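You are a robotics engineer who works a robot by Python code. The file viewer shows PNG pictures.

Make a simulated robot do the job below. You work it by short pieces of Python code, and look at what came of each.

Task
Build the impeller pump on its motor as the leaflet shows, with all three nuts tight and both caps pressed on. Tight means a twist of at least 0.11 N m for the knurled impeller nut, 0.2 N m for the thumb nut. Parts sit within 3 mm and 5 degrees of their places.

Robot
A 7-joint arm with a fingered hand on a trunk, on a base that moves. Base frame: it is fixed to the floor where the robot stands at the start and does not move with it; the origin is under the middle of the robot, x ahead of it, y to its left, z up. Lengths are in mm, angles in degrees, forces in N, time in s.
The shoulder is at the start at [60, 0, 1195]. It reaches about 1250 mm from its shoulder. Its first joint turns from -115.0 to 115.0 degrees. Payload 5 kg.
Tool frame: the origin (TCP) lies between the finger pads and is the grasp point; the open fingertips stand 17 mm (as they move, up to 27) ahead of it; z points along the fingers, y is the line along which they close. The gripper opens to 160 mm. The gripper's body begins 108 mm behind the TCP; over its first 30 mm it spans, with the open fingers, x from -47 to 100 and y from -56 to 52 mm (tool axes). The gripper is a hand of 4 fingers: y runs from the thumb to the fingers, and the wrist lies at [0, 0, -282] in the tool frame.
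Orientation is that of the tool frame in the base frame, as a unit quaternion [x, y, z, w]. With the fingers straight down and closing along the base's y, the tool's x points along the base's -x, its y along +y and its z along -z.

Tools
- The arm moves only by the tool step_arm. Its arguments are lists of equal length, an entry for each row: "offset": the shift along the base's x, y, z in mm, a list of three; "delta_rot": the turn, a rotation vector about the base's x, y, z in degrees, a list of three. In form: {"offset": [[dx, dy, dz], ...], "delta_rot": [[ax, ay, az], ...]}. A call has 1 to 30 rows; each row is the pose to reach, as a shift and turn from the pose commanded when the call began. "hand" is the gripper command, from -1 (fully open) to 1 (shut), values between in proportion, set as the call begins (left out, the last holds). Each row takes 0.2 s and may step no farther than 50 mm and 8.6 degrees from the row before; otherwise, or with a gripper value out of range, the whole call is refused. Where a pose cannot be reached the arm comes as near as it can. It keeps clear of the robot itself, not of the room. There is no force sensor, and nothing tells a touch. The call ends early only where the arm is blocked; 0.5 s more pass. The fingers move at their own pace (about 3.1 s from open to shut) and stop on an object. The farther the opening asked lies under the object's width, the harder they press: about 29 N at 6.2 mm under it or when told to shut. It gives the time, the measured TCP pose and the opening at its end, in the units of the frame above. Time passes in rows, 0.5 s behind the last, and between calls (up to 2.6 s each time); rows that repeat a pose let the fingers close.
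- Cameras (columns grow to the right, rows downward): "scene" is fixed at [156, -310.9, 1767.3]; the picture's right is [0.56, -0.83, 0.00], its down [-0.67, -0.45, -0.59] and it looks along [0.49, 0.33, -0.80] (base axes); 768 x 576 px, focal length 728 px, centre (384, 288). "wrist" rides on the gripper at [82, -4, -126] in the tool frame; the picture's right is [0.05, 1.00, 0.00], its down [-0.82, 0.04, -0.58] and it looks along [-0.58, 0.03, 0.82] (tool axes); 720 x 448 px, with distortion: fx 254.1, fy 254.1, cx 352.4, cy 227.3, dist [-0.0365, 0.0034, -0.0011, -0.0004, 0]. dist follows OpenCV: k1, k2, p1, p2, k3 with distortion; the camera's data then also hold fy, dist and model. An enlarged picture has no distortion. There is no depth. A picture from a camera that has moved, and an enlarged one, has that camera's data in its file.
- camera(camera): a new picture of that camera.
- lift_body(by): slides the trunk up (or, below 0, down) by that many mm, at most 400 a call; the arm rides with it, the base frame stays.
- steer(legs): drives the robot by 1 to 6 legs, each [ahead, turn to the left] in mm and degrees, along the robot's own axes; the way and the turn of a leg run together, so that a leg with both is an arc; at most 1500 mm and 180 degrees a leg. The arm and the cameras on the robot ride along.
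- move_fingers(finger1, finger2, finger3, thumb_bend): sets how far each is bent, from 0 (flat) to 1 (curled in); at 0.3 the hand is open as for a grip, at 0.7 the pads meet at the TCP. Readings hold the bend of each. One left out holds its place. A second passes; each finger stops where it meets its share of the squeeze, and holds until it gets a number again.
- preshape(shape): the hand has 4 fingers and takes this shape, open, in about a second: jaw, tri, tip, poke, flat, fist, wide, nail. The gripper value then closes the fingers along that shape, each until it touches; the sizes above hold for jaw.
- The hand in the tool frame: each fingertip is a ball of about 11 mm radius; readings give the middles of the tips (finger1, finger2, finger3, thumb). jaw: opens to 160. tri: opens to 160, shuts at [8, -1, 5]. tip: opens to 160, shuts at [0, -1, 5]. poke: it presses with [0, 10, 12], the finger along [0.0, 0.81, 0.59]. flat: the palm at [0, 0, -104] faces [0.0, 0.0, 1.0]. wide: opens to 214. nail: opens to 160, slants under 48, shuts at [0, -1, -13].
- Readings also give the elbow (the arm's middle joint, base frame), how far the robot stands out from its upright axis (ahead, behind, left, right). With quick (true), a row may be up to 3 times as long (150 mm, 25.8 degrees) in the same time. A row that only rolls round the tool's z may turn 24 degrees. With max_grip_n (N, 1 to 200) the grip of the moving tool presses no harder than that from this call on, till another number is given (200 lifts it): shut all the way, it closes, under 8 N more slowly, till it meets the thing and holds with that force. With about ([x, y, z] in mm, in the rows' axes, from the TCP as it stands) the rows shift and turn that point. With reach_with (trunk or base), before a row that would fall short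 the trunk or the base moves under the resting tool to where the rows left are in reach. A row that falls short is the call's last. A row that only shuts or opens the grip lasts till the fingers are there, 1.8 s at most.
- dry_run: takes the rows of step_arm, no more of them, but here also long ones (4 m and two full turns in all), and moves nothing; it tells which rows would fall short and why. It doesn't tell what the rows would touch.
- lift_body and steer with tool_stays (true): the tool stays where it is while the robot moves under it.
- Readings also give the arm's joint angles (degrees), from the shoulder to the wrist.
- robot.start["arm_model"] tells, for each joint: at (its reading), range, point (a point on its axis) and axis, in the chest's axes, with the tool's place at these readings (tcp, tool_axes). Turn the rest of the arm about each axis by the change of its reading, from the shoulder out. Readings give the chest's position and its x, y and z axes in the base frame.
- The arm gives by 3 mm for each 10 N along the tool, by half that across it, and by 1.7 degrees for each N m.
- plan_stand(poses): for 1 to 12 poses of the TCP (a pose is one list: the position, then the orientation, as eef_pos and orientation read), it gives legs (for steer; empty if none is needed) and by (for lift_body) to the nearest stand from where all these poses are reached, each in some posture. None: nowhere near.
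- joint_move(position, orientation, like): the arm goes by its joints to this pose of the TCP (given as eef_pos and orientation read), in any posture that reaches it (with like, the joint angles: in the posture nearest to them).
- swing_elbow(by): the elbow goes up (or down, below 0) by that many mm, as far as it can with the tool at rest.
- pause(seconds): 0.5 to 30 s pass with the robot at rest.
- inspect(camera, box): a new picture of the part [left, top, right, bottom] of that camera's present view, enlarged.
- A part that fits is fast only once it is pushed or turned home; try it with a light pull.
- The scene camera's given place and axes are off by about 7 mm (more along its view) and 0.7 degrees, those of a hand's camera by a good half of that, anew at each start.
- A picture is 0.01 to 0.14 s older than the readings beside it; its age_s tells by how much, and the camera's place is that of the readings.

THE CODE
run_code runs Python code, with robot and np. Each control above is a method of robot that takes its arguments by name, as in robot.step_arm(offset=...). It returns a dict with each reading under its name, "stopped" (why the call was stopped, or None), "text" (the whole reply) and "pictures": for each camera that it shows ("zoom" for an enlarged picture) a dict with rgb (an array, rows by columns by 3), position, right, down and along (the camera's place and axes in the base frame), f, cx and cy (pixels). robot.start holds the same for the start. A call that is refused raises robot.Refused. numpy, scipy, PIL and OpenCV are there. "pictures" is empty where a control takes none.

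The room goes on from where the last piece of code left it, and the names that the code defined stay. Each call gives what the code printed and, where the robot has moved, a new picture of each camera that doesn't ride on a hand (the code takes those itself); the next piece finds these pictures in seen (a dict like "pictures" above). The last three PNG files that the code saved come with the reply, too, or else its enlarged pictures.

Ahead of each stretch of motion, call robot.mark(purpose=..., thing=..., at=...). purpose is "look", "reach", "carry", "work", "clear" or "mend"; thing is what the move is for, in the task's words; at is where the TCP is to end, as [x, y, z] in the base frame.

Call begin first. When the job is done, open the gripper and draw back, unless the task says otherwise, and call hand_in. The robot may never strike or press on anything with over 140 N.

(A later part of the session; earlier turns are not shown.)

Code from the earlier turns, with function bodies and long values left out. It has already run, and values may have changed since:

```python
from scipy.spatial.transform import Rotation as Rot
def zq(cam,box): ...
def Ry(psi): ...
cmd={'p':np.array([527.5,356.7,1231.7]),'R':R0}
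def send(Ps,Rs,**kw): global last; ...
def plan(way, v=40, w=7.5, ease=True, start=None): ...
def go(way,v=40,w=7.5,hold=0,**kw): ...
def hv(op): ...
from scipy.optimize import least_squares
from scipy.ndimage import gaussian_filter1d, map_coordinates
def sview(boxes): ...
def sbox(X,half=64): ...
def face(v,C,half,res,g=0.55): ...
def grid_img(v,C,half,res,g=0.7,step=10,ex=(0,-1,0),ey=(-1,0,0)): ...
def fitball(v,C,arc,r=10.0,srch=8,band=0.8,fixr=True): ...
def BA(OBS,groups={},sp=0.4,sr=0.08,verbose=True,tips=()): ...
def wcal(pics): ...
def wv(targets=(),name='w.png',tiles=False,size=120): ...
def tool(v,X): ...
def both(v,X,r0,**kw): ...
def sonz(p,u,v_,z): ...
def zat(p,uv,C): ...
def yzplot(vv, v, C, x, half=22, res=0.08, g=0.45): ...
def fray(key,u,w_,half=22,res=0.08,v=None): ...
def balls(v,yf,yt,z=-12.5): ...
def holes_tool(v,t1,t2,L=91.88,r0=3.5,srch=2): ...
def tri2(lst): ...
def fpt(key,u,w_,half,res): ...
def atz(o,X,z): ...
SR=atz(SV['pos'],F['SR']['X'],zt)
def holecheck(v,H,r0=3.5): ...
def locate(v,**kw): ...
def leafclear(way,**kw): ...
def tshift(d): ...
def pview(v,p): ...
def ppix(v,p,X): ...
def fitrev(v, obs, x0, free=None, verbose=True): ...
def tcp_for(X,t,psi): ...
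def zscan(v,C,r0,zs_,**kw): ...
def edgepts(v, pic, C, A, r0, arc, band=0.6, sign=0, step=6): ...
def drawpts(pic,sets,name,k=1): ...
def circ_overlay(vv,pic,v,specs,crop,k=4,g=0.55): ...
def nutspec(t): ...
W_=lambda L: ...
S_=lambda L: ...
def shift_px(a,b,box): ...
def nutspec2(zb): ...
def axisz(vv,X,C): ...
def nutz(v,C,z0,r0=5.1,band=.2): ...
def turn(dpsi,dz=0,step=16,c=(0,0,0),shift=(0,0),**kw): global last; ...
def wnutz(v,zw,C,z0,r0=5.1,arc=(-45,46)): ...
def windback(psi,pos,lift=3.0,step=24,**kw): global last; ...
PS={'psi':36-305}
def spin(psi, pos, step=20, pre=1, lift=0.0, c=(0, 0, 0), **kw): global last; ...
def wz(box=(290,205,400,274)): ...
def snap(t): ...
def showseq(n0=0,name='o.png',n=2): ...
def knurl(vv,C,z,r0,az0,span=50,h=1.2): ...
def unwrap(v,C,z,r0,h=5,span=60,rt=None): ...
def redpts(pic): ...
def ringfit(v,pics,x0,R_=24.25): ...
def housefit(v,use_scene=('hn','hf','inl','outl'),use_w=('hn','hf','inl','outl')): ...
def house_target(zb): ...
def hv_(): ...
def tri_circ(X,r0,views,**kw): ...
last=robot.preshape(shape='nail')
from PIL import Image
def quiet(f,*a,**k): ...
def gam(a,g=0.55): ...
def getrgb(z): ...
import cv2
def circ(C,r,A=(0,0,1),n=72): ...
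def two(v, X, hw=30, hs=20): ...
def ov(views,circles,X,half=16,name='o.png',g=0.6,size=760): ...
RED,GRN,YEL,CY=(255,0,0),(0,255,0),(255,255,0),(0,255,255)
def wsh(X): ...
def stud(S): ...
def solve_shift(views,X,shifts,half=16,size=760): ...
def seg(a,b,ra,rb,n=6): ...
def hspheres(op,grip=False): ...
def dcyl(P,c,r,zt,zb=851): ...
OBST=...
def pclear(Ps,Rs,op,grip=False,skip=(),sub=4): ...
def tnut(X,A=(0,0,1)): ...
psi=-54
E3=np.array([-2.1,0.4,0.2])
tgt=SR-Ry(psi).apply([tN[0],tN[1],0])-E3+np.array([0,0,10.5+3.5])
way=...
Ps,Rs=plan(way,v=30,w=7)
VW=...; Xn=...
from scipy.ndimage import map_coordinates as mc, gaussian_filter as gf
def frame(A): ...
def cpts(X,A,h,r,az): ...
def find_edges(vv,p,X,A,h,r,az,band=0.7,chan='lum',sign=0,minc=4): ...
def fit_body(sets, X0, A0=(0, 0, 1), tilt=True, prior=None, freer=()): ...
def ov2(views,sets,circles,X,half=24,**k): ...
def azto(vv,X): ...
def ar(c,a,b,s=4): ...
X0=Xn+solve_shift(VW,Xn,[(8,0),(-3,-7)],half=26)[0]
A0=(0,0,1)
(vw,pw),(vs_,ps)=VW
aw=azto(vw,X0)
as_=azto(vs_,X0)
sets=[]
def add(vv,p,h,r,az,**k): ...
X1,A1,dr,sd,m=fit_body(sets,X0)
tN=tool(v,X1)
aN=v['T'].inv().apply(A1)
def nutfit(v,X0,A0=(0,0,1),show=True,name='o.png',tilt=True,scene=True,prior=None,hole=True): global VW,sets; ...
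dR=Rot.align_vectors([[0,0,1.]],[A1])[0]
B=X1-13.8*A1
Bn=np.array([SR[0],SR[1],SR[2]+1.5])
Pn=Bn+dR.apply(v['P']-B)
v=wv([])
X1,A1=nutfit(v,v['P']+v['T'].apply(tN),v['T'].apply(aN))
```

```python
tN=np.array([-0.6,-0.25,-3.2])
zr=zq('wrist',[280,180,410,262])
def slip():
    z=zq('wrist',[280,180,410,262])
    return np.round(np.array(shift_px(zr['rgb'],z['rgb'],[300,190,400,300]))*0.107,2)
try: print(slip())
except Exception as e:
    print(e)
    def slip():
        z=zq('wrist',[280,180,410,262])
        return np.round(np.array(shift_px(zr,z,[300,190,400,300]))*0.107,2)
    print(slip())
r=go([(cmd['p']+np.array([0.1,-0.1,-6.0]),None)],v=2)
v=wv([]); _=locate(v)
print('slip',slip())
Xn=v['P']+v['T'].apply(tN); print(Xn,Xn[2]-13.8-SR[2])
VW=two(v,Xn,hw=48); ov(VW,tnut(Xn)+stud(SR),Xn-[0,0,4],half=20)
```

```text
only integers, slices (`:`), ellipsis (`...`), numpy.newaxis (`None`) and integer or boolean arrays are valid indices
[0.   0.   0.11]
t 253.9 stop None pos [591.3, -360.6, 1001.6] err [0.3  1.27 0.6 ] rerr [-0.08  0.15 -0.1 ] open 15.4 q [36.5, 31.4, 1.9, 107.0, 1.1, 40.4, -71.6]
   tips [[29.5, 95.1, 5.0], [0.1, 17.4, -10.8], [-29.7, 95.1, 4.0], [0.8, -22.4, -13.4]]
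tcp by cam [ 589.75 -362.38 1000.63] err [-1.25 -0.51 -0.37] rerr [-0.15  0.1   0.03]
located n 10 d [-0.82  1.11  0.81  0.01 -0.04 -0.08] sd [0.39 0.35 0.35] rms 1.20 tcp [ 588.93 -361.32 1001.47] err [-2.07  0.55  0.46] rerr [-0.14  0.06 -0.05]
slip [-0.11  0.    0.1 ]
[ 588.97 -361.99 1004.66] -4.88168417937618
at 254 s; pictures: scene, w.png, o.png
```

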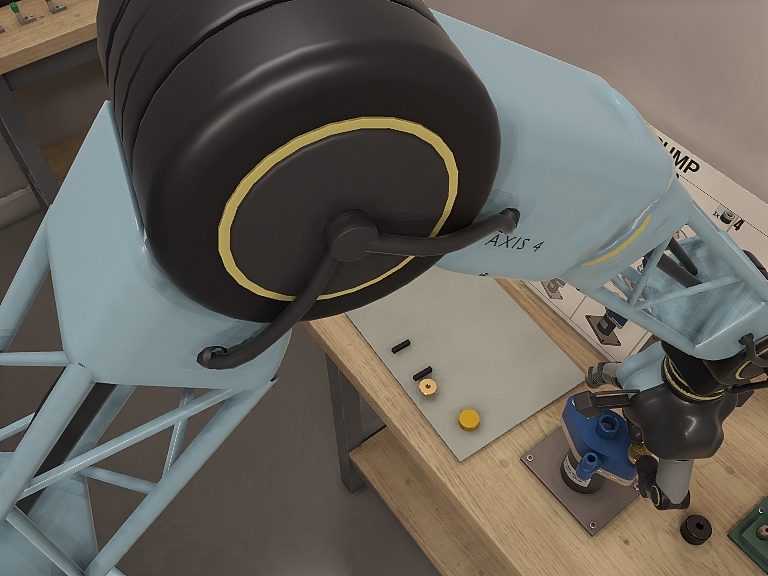

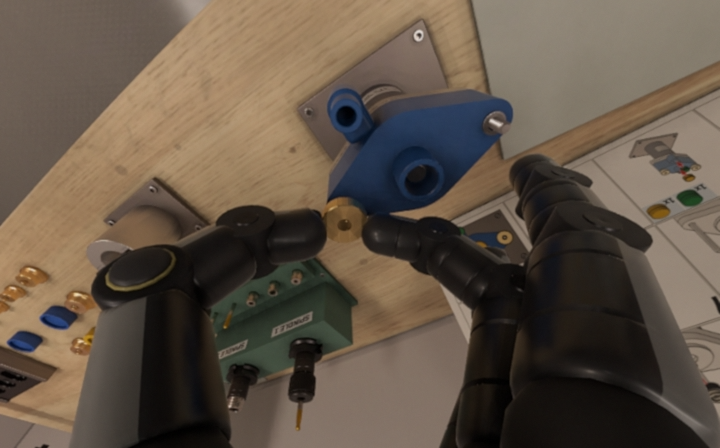

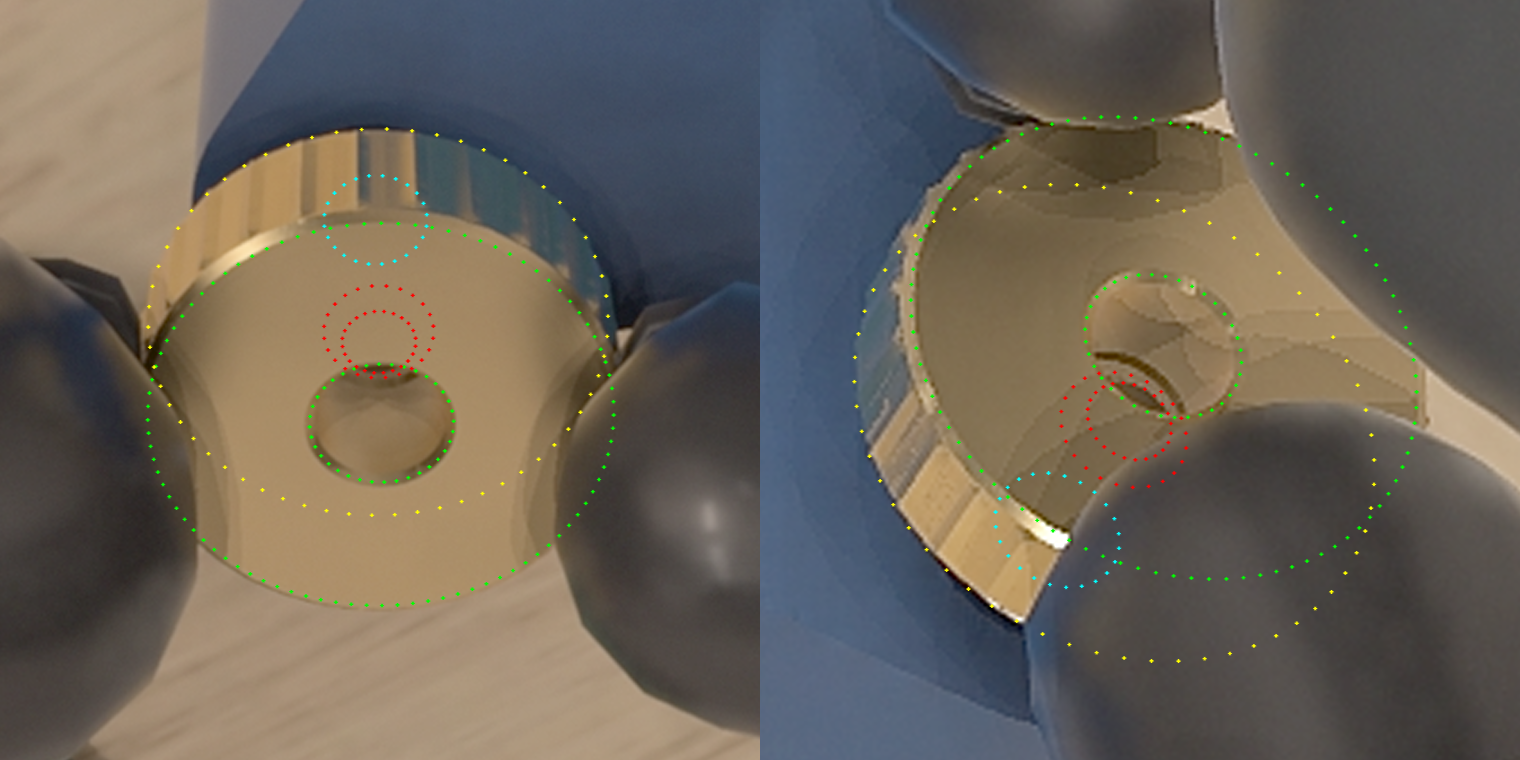

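```python
r=go([(cmd['p']+np.array([0.2,-0.2,-3.5]),None)],v=1.8)
v=wv([]); _=locate(v)
print('slip',slip())
Xn=v['P']+v['T'].apply(tN); print(Xn,Xn[2]-13.8-SR[2])
VW=two(v,Xn,hw=48); ov(VW,tnut(Xn)+stud(SR),Xn-[0,0,4],half=20)
```

```text
t 254.5 stop None pos [591.0, -360.2, 999.7] err [-0.2   1.87  2.2 ] rerr [-0.03 -0.    0.1 ] open 15.4 q [36.5, 31.7, 1.9, 106.9, 1.0, 40.2, -71.6]
   tips [[29.5, 95.1, 5.0], [0.1, 17.4, -10.8], [-29.7, 95.1, 4.0], [0.8, -22.4, -13.4]]
tcp by cam [ 590.91 -362.46 1000.  ] err [-0.29 -0.4   2.5 ] rerr [-0.22  0.01  0.  ]
located n 11 d [-1.    0.64 -0.25  0.01  0.02 -0.04] sd [0.39 0.35 0.36] rms 1.22 tcp [ 589.83 -361.85  999.72] err [-1.37  0.22  2.22] rerr [-0.21  0.03 -0.04]
slip [-0.43 -0.64  0.08]
[ 589.87 -362.51 1002.92] -6.626851478356912
at 255 s; pictures: scene, w.png, o.png
```

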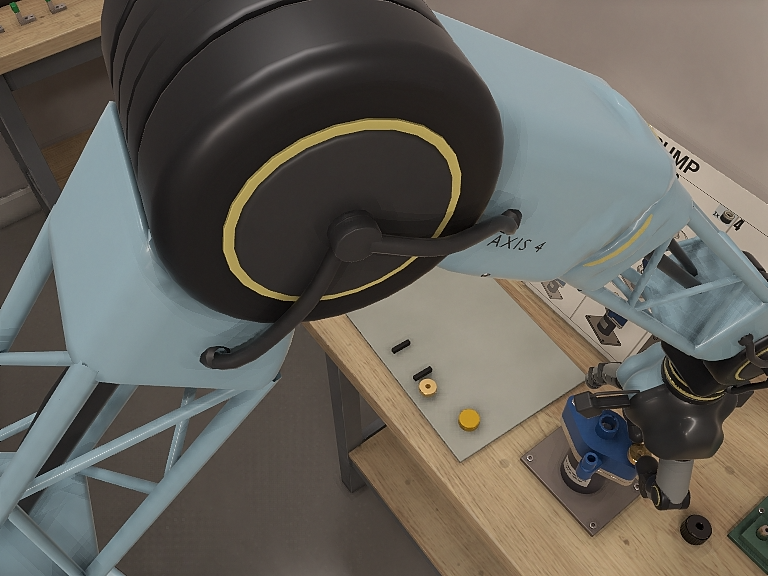

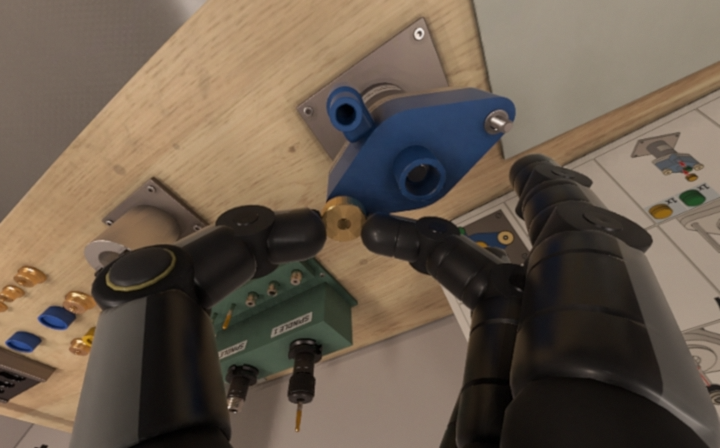

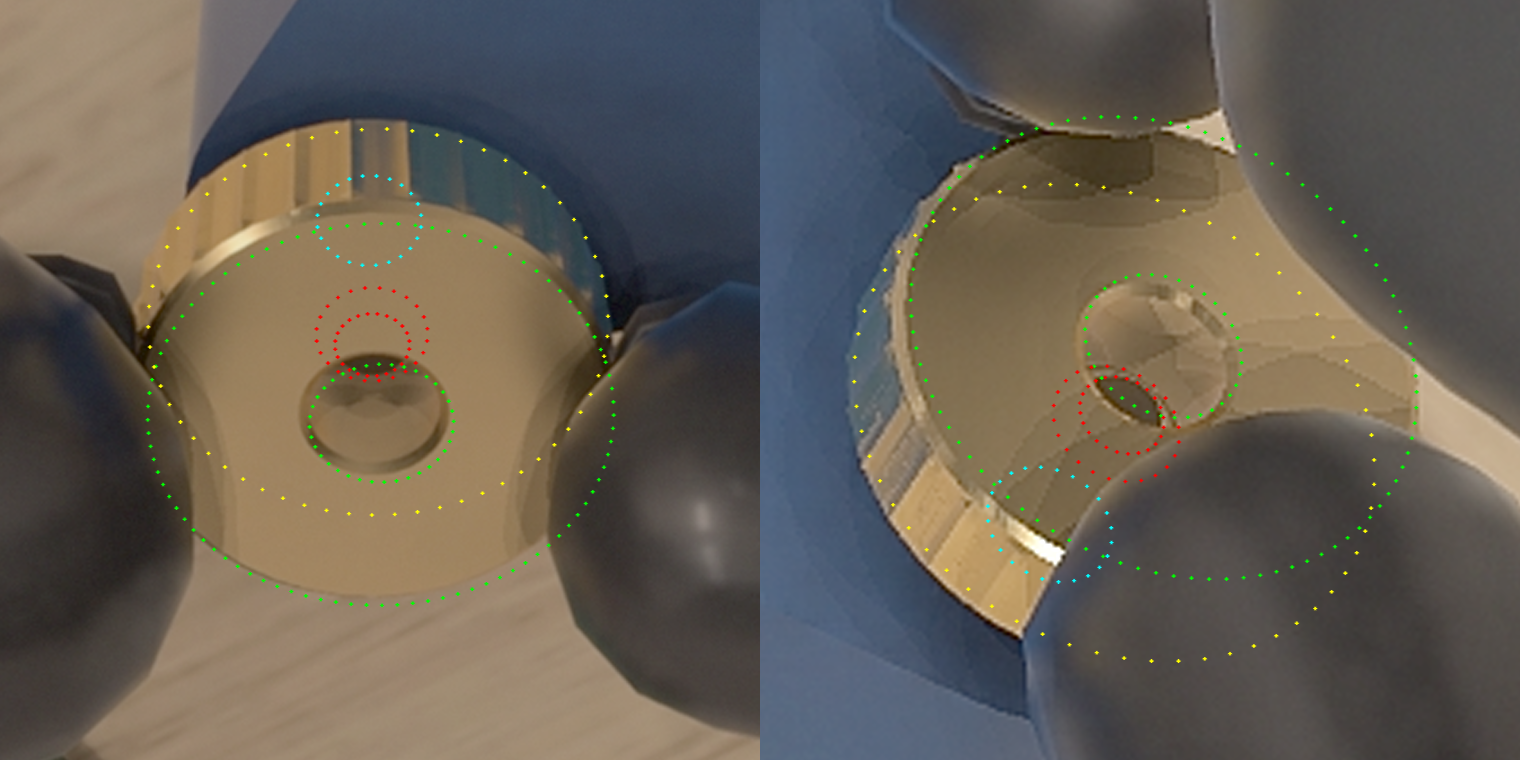

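```python
X1,A1=nutfit(v,np.array([SR[0],SR[1],1002.3]),name='o.png')
X2,A2=nutfit(v,np.array([SR[0],SR[1],X1[2]]),tilt=False,prior=[0.02,0.02,5],name='o2.png')
print(cmd['p'],v['P'])
```

```text
nut [ 589.15 -362.42 1002.49] tilt [-0.2 -0.3] sd [0.08 0.07 0.14] res 0.05 [23, 34, 13, 20, 22] tool [-0.1  -0.79 -2.8 ]
nut [ 589.4  -362.61 1002.15] tilt [0. 0.] sd [0.02 0.02 0.09] res 0.055 [23, 34, 13, 19, 22] tool [-0.4  -0.71 -2.45]
[ 591.2  -362.07  997.5 ] [ 589.83 -361.85  999.72]
at 255 s; pictures: o.png, o2.png
```

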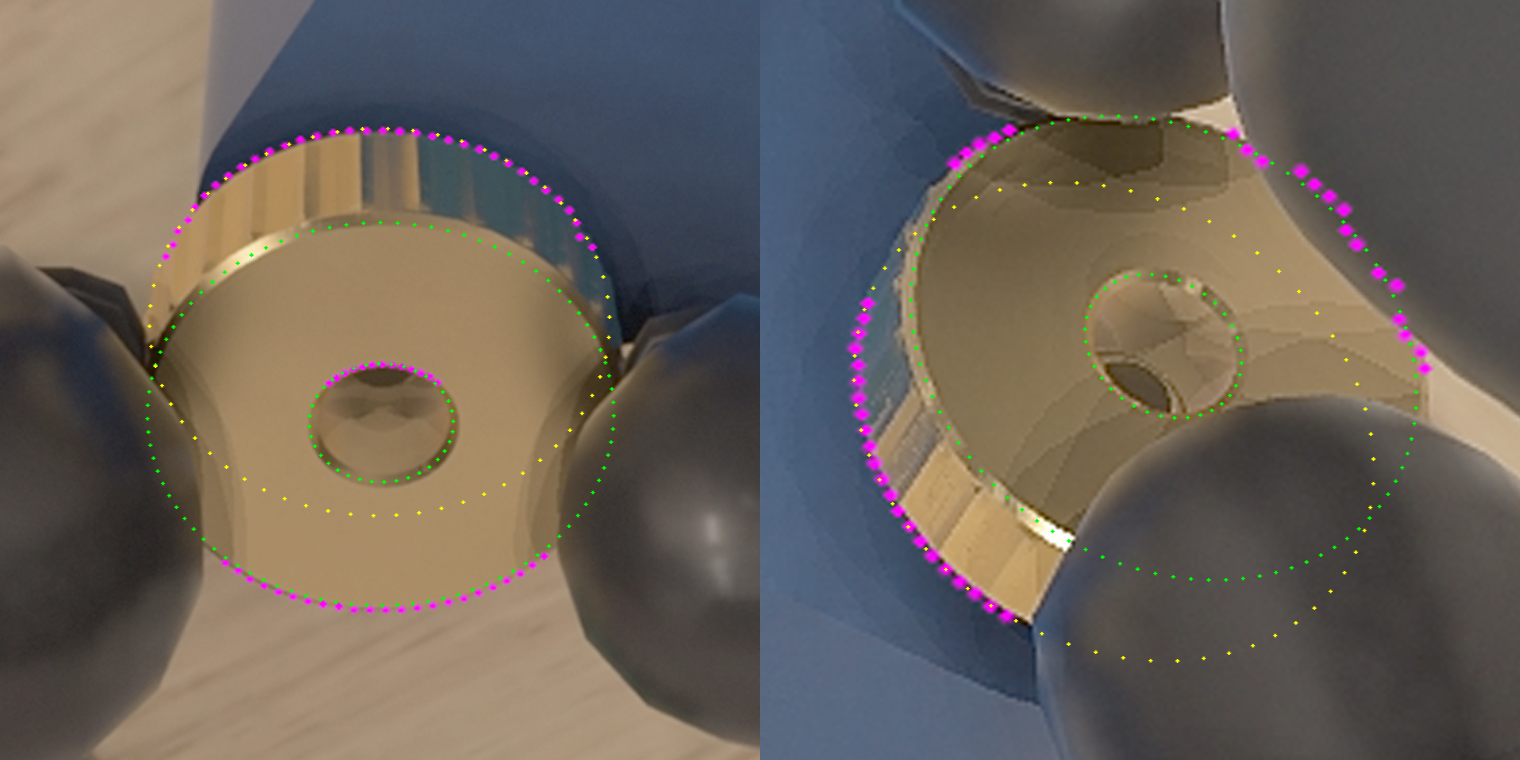

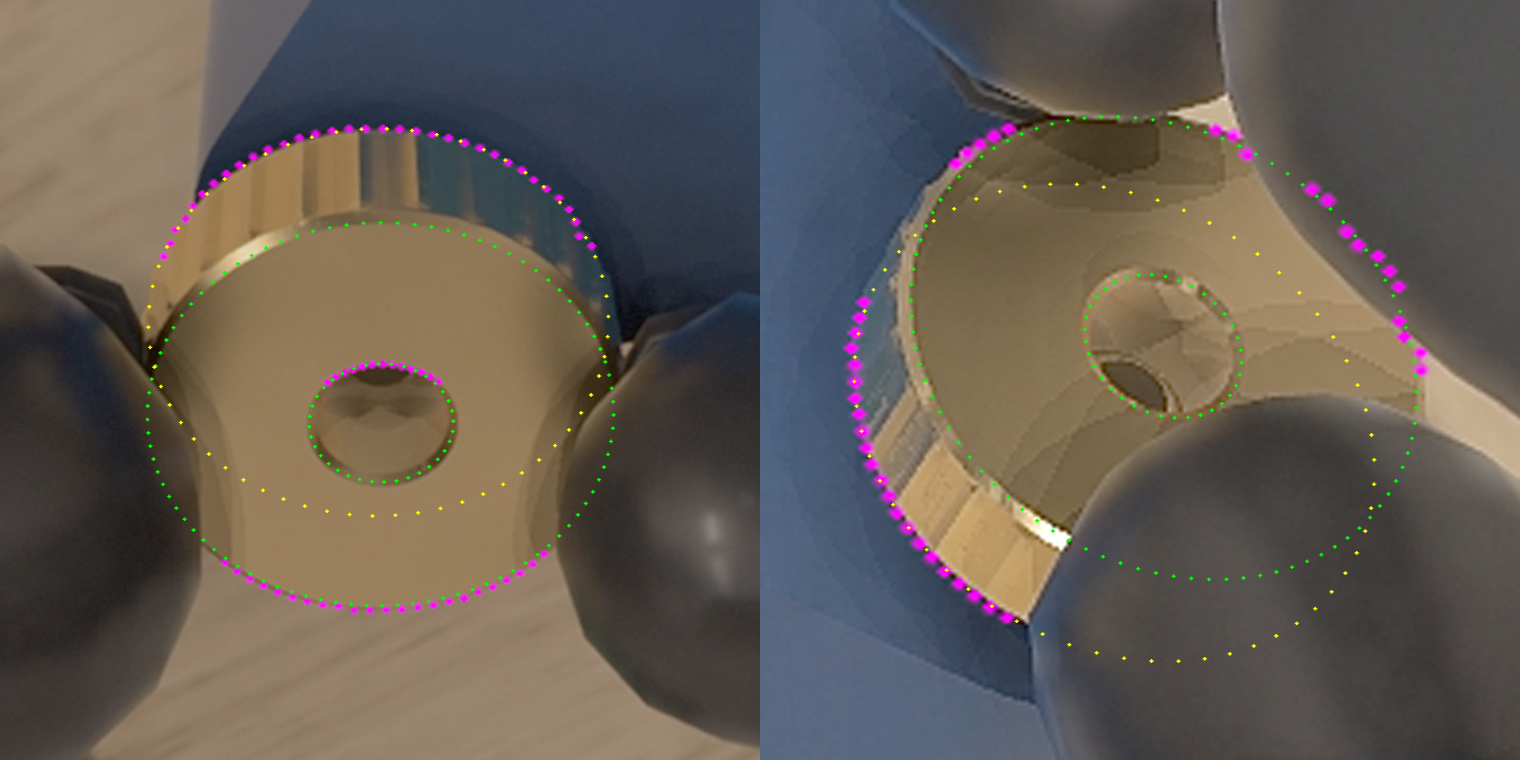

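```python
def hspheres(op,grip=False):
    h=op/2
    S=seg((0,h+10.7,-11),(0,h+35,-20.5),11,12,12)+seg((0,h+35,-20.5),(0,78,-62),12,14,6)
    S+=seg((0,-h-14,-13.5),(0,-h-39,-23),13,14.5,12)+seg((0,-h-39,-23),(0,-80,-58),14.5,17,6)
    S+=seg((0,78,-62),(0,45,-112),14,14)+seg((0,-80,-58),(0,-45,-112),17,17)
    for sx in(-30,30):
        tip=(sx,95,5) if grip else (sx,123,-13)
        mid=(sx,88,-55) if grip else (sx,85,-62)
        S+=seg(tip,mid,11,14,10)+seg(mid,(sx,45,-112),14,14)
    for x in(-32,0,30,60,85):
        for y in(-40,0,40): S.append(np.array([x,y if x<50 else y*0.4,-124,17]))
    return np.array(S)
def cl_at(C,z,psi,op,grip,obst):
    S=hspheres(op,grip); X=np.array([C[0],C[1],z])+Ry(psi).apply(S[:,:3]+[0,0.8,0])
    out={k:round(float((dcyl(X,*o)-S[:,3]).min()),1) for k,o in obst.items()}
    k=min(out,key=out.get); return out[k],k
ob={k:OBST[k] for k in('inlet','outlet','SL')}; ob['ear']=OBST['h8']; ob['h7']=OBST['h7']
for psi_ in (-40,-45,-50,-54,-60,-160,-170,-175,-180,-185,-190,-200):
    print(psi_,[cl_at(SR,z,psi_,16,True,ob) for z in (999.5,997.5,995.5)],cl_at(SR,995.5,psi_,22,False,ob))
print(last["joints allow a turn about the tool's z of"],last['joint angles'])
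```

```text
-40 [(-4.0, 'SL'), (-4.2, 'SL'), (-4.9, 'SL')] (-0.1, 'inlet')
-45 [(1.3, 'ear'), (-0.6, 'ear'), (-2.4, 'ear')] (1.9, 'inlet')
-50 [(4.6, 'h7'), (3.2, 'h7'), (1.9, 'h7')] (4.1, 'inlet')
-54 [(8.2, 'h7'), (7.0, 'h7'), (6.0, 'h7')] (6.1, 'inlet')
-60 [(11.3, 'inlet'), (10.3, 'inlet'), (9.4, 'inlet')] (9.1, 'inlet')
-160 [(9.0, 'inlet'), (7.8, 'inlet'), (6.7, 'inlet')] (6.3, 'inlet')
-170 [(5.3, 'inlet'), (3.8, 'inlet'), (2.3, 'inlet')] (1.7, 'inlet')
-175 [(3.9, 'inlet'), (2.2, 'inlet'), (0.6, 'inlet')] (-0.2, 'inlet')
-180 [(2.7, 'inlet'), (0.9, 'inlet'), (-0.8, 'inlet')] (-1.6, 'inlet')
-185 [(2.0, 'inlet'), (0.1, 'inlet'), (-1.8, 'inlet')] (-2.6, 'inlet')
-190 [(1.5, 'inlet'), (-0.4, 'inlet'), (-2.3, 'inlet')] (-3.1, 'inlet')
-200 [(1.2, 'inlet'), (-0.7, 'inlet'), (-2.6, 'inlet')] (-3.5, 'inlet')
[290.0, -150.0] [36.5, 31.7, 1.9, 106.9, 1.0, 40.2, -71.6]
at 255 s; pictures: none, as the robot has not moved
```

```python
robot.mark(purpose='work',thing='thumb nut',at=[590,-362,999])
zr=zq('wrist',[280,180,410,262])
C=cmd['p']+np.array([SR[0]-v['P'][0],SR[1]-v['P'][1],0])+np.array([0.3,-0.1,0])
p0=cmd['p'].copy();R0_=cmd['R']
ang=np.r_[4,np.arange(12.4,113.5,8.4),118]
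Ps=[C+Rot.from_euler('z',-a,degrees=True).apply(p0-C)+np.array([0,0,0.1*a/118]) for a in ang]
Rs=[Rot.from_euler('z',-a,degrees=True)*R0_ for a in ang]
r=send(Ps,Rs)
PS['psi']=-172
v=wv([]); _=locate(v)
print('slip',slip())
X2,A2=nutfit(v,np.array([SR[0],SR[1],1002.0]),tilt=False,prior=[0.02,0.02,5],name='o2.png')
z1=zq('wrist',[280,180,410,262])
Image.fromarray(np.hstack([cv2.resize(gam(z['rgb'][70:370,200:500]),None,fx=2.5,fy=2.5,interpolation=cv2.INTER_CUBIC) for z in (zr,z1)])).save('c.png')
```

```text
t 257.9 stop None pos [590.9, -363.6, 999.0] err [-1.01 -0.18  1.4 ] rerr [-0.12 -0.21  0.04] open 15.0 q [10.3, 35.3, -30.3, 106.6, 22.4, 42.9, 29.7]
   tips [[29.5, 95.1, 5.0], [0.4, 19.0, -11.5], [-29.7, 95.1, 4.0], [0.8, -22.4, -13.4]]
tcp by cam [ 591.15 -363.71  998.55] err [-0.76 -0.29  0.95] rerr [-0.26 -0.15 -0.07]
located n 6 d [-1.27  0.84  0.31  0.07  0.09  0.21] sd [0.49 0.5  0.36] rms 0.50 tcp [ 589.76 -363.02  998.96] err [-2.15  0.41  1.35] rerr [-0.19 -0.06  0.15]
slip [0.32 0.11 0.09]
nut [ 589.49 -362.55 1001.66] tilt [0. 0.] sd [0.02 0.02 0.09] res 0.045 [8, 23, 13, 19, 37] tool [-0.23 -0.39 -2.72]
at 258 s; pictures: scene, w.png, o2.png, c.png
```

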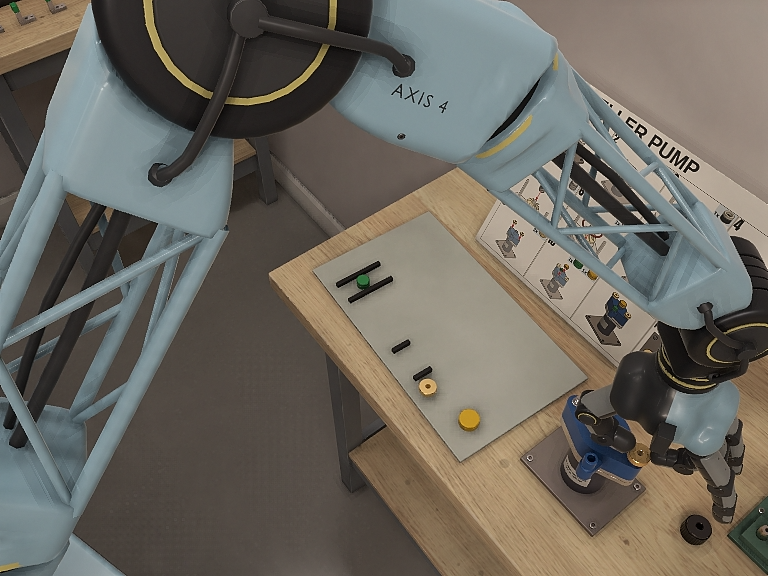

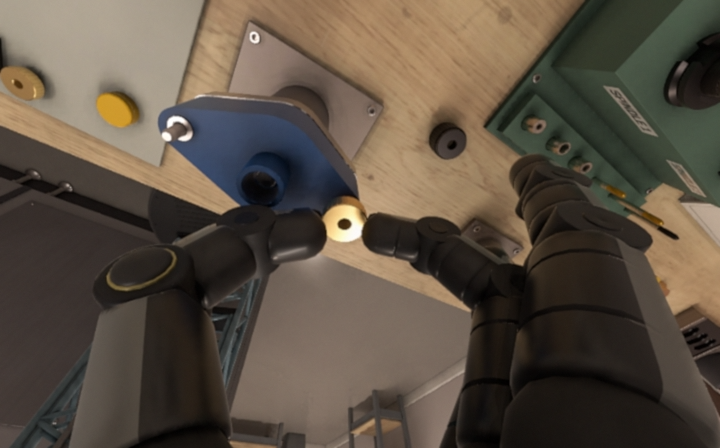

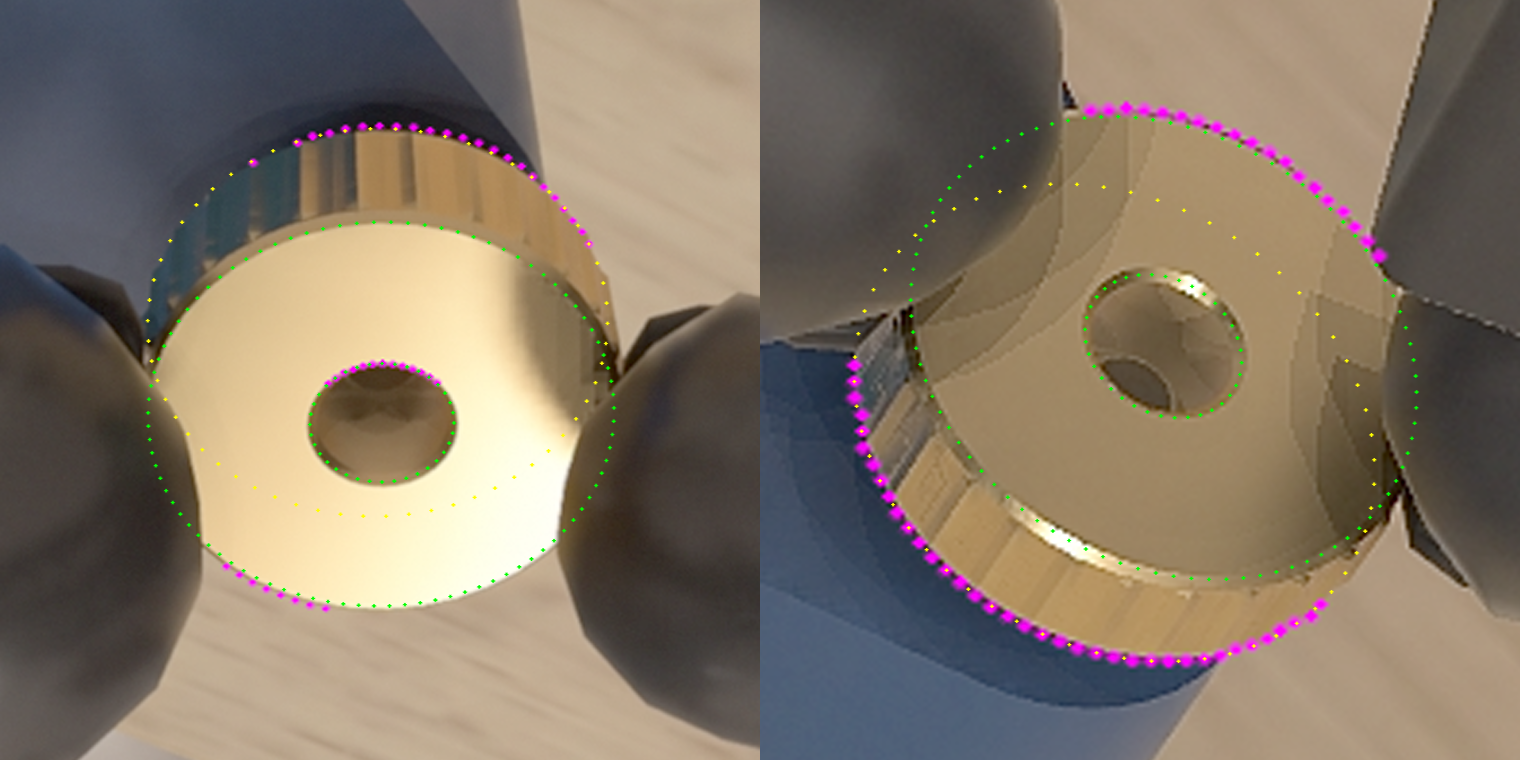

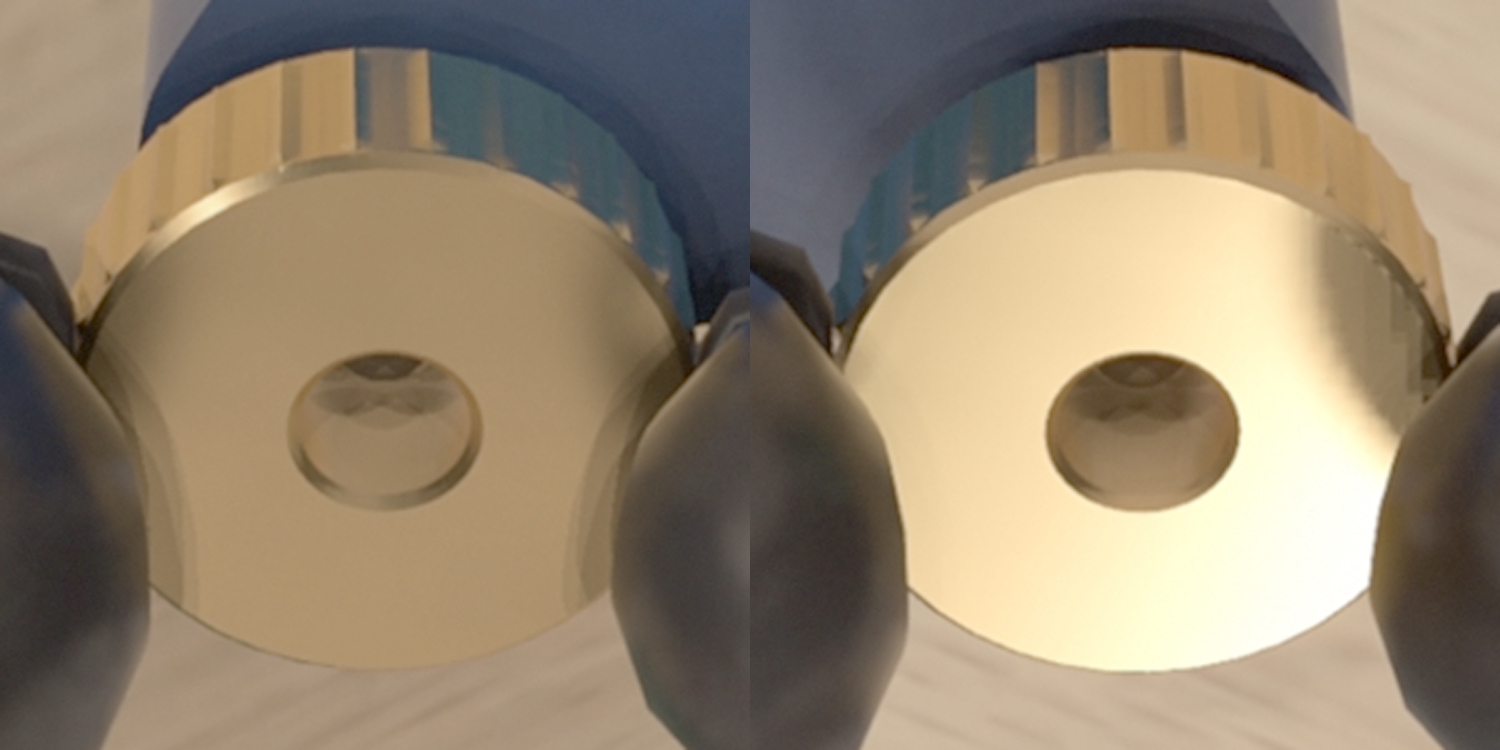

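```python
ES=np.array([-1.8,0.3,0.4]); tP=np.array([-0.2,-0.6,0.])
def nutpose(S,psi,ztcp): return np.array([S[0],S[1],ztcp])-Ry(psi).apply(tP)-ES
def roll(S,psi1,z1,pre=1,step=22,**kw):
    psi0=PS['psi']; z0=cmd['p'][2]+ES[2]; D=psi1-psi0
    n=int(np.ceil(abs(D)/step+1.0)); w=np.ones(n); w[0]=w[-1]=0.5
    if n==1: w=np.ones(1)
    f=np.cumsum(w)/w.sum()
    R_=Ry(psi0); tilted=(R_*cmd['R'].inv()).magnitude()>1e-3
    Ps=[cmd['p'].copy()]*pre; Rs=[cmd['R']]*pre
    if tilted: Ps.append(cmd['p'].copy()); Rs.append(R_)
    for t in f: Ps.append(nutpose(S,psi0+D*t,z0+(z1-z0)*t)); Rs.append(Ry(psi0+D*t))
    r=send(Ps,Rs,**kw); PS['psi']=psi1
    return r
def height(S,z0,name='o2.png'):
    global v
    v=wv([]); _=quiet(locate,v)
    X,A=quiet(nutfit,v,np.array([S[0],S[1],z0]),tilt=False,prior=[0.02,0.02,5],name=name)
    return X[2]
def rz(): return zq('wrist',[280,180,410,262])
def strip(z): return cv2.resize(gam(z['rgb'][75:185,200:500]),None,fx=2.5,fy=2.5,interpolation=cv2.INTER_CUBIC)
HIST=[]
def cycle(S,ztop,a,b,depth=3.2,grip=8,op=23):
    r=quiet(roll,S,a,ztop-depth,hand=hv(op),max_grip_n=grip)
    z0=rz(); o0=r['opening']; s0=r['stopped']
    if s0: print('STOP',s0); return None
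    r=quiet(roll,S,b,ztop-depth-abs(b-a)/360,hand=1,max_grip_n=grip)
    z1=rz(); zt=height(S,ztop-abs(b-a)/360)
    HIST.append((z0,z1))
    print('t',r['t'],'open',o0,r['opening'],'top %.2f'%zt,'dz %.2f'%(zt-ztop),'err',(v['P']-cmd['p']).round(2),'depth %.2f'%(zt-v['P'][2]),r['stopped'])
    return zt
def showh(n): Image.fromarray(np.vstack([np.hstack([strip(a),strip(b)]) for a,b in HIST[-n:]])).save('c.png')
zt=1001.66
for k in range(2):
    z_=cycle(SR,zt,-52,-171)
    if z_ is None: break
    zt=z_
showh(2)
```

```text
tcp by cam [ 589.63 -364.7   998.28] err [-1.94 -1.2   0.55] rerr [-0.09  0.11 -0.56]
t 263.5 open 23.3 15.5 top 1001.56 dz -0.10 err [-2.8  -0.04  0.26] depth 3.57 None
tcp by cam [ 590.25 -363.72  998.04] err [-1.32 -0.22  0.41] rerr [0.13 0.27 0.02]
t 269.1 open 23.4 16.3 top 1001.19 dz -0.37 err [-2.4  -0.28  0.22] depth 3.34 None
at 269 s; pictures: scene, w.png, o2.png, c.png
```

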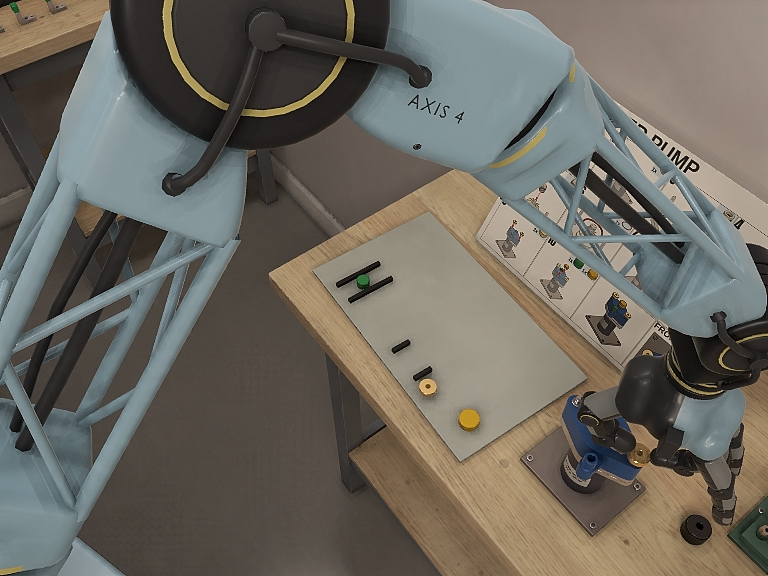

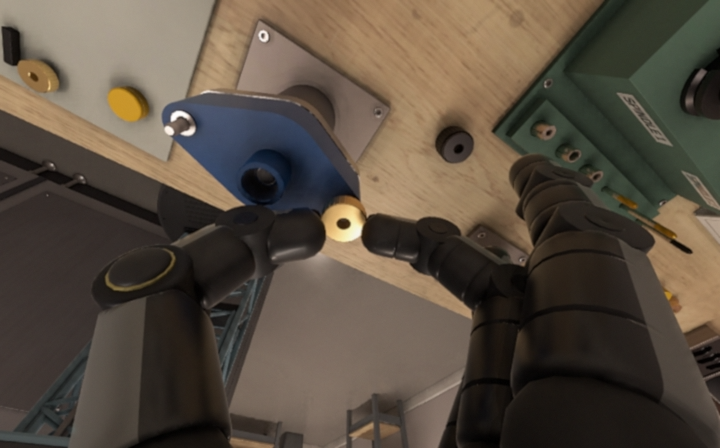

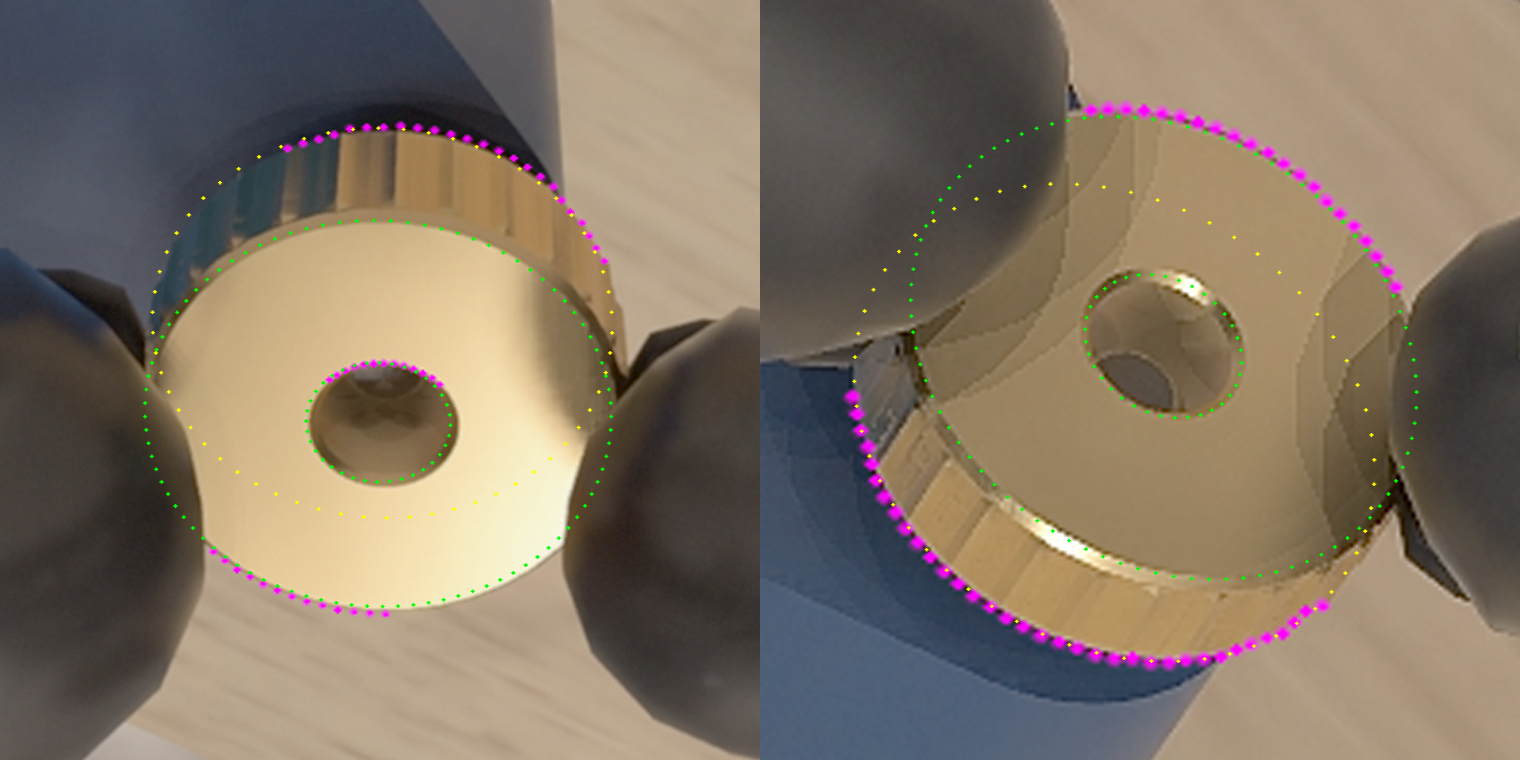

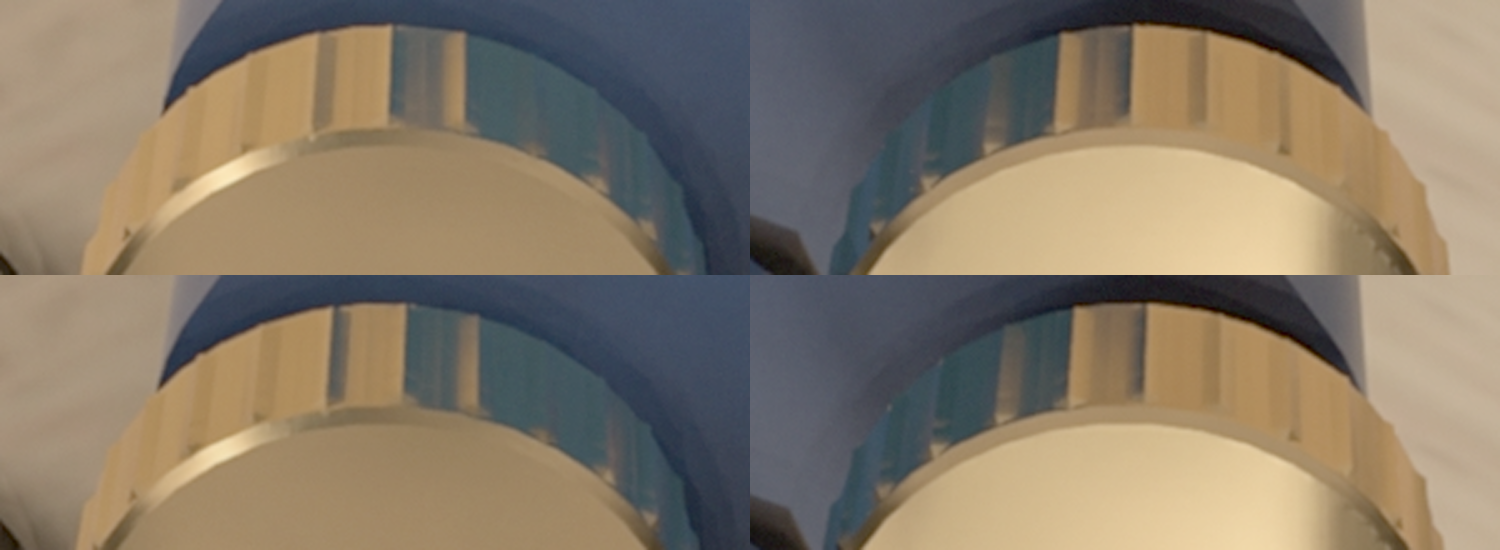

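```python
ES=np.array([-2.3,0.1,0.3])
for k in range(5):
    b=-171 if zt>1000.5 else -169
    z_=cycle(SR,zt,-52,b)
    if z_ is None: break
    dz=z_-zt; zt=z_
    if dz>-0.08: break
showh(5)
```

```text
tcp by cam [ 590.08 -365.52  998.76] err [-1.99 -2.22  1.4 ] rerr [-0.28  0.05 -0.47]
t 274.5 open 22.5 14.7 top 1000.95 dz -0.24 err [-3.21 -0.7   1.15] depth 2.44 None
tcp by cam [ 590.1  -363.21  996.62] err [-1.97  0.09 -0.5 ] rerr [ 0.1  -0.25 -0.32]
t 280.1 open 23.5 15.9 top 1000.58 dz -0.37 err [-3.26 -0.13  0.37] depth 3.09 None
tcp by cam [ 590.09 -365.09  998.22] err [-1.98 -1.79  1.47] rerr [-0.18  0.05 -0.12]
t 285.4 open 22.8 14.6 top 1000.14 dz -0.44 err [-2.54 -0.26  0.81] depth 2.57 None
tcp by cam [ 591.76 -363.58  996.67] err [-0.32 -0.29  0.35] rerr [ 0.13 -0.07 -0.15]
t 291.0 open 23.7 15.8 top 999.88 dz -0.26 err [-1.84 -0.09  0.56] depth 3.01 None
tcp by cam [ 591.69 -365.26  997.53] err [-0.4  -1.97  1.48] rerr [ 0.18  0.07 -0.09]
t 296.3 open 23.0 15.5 top 999.51 dz -0.37 err [-2.58 -0.61  1.06] depth 2.40 None
at 296 s; pictures: scene, w.png, o2.png, c.png
```

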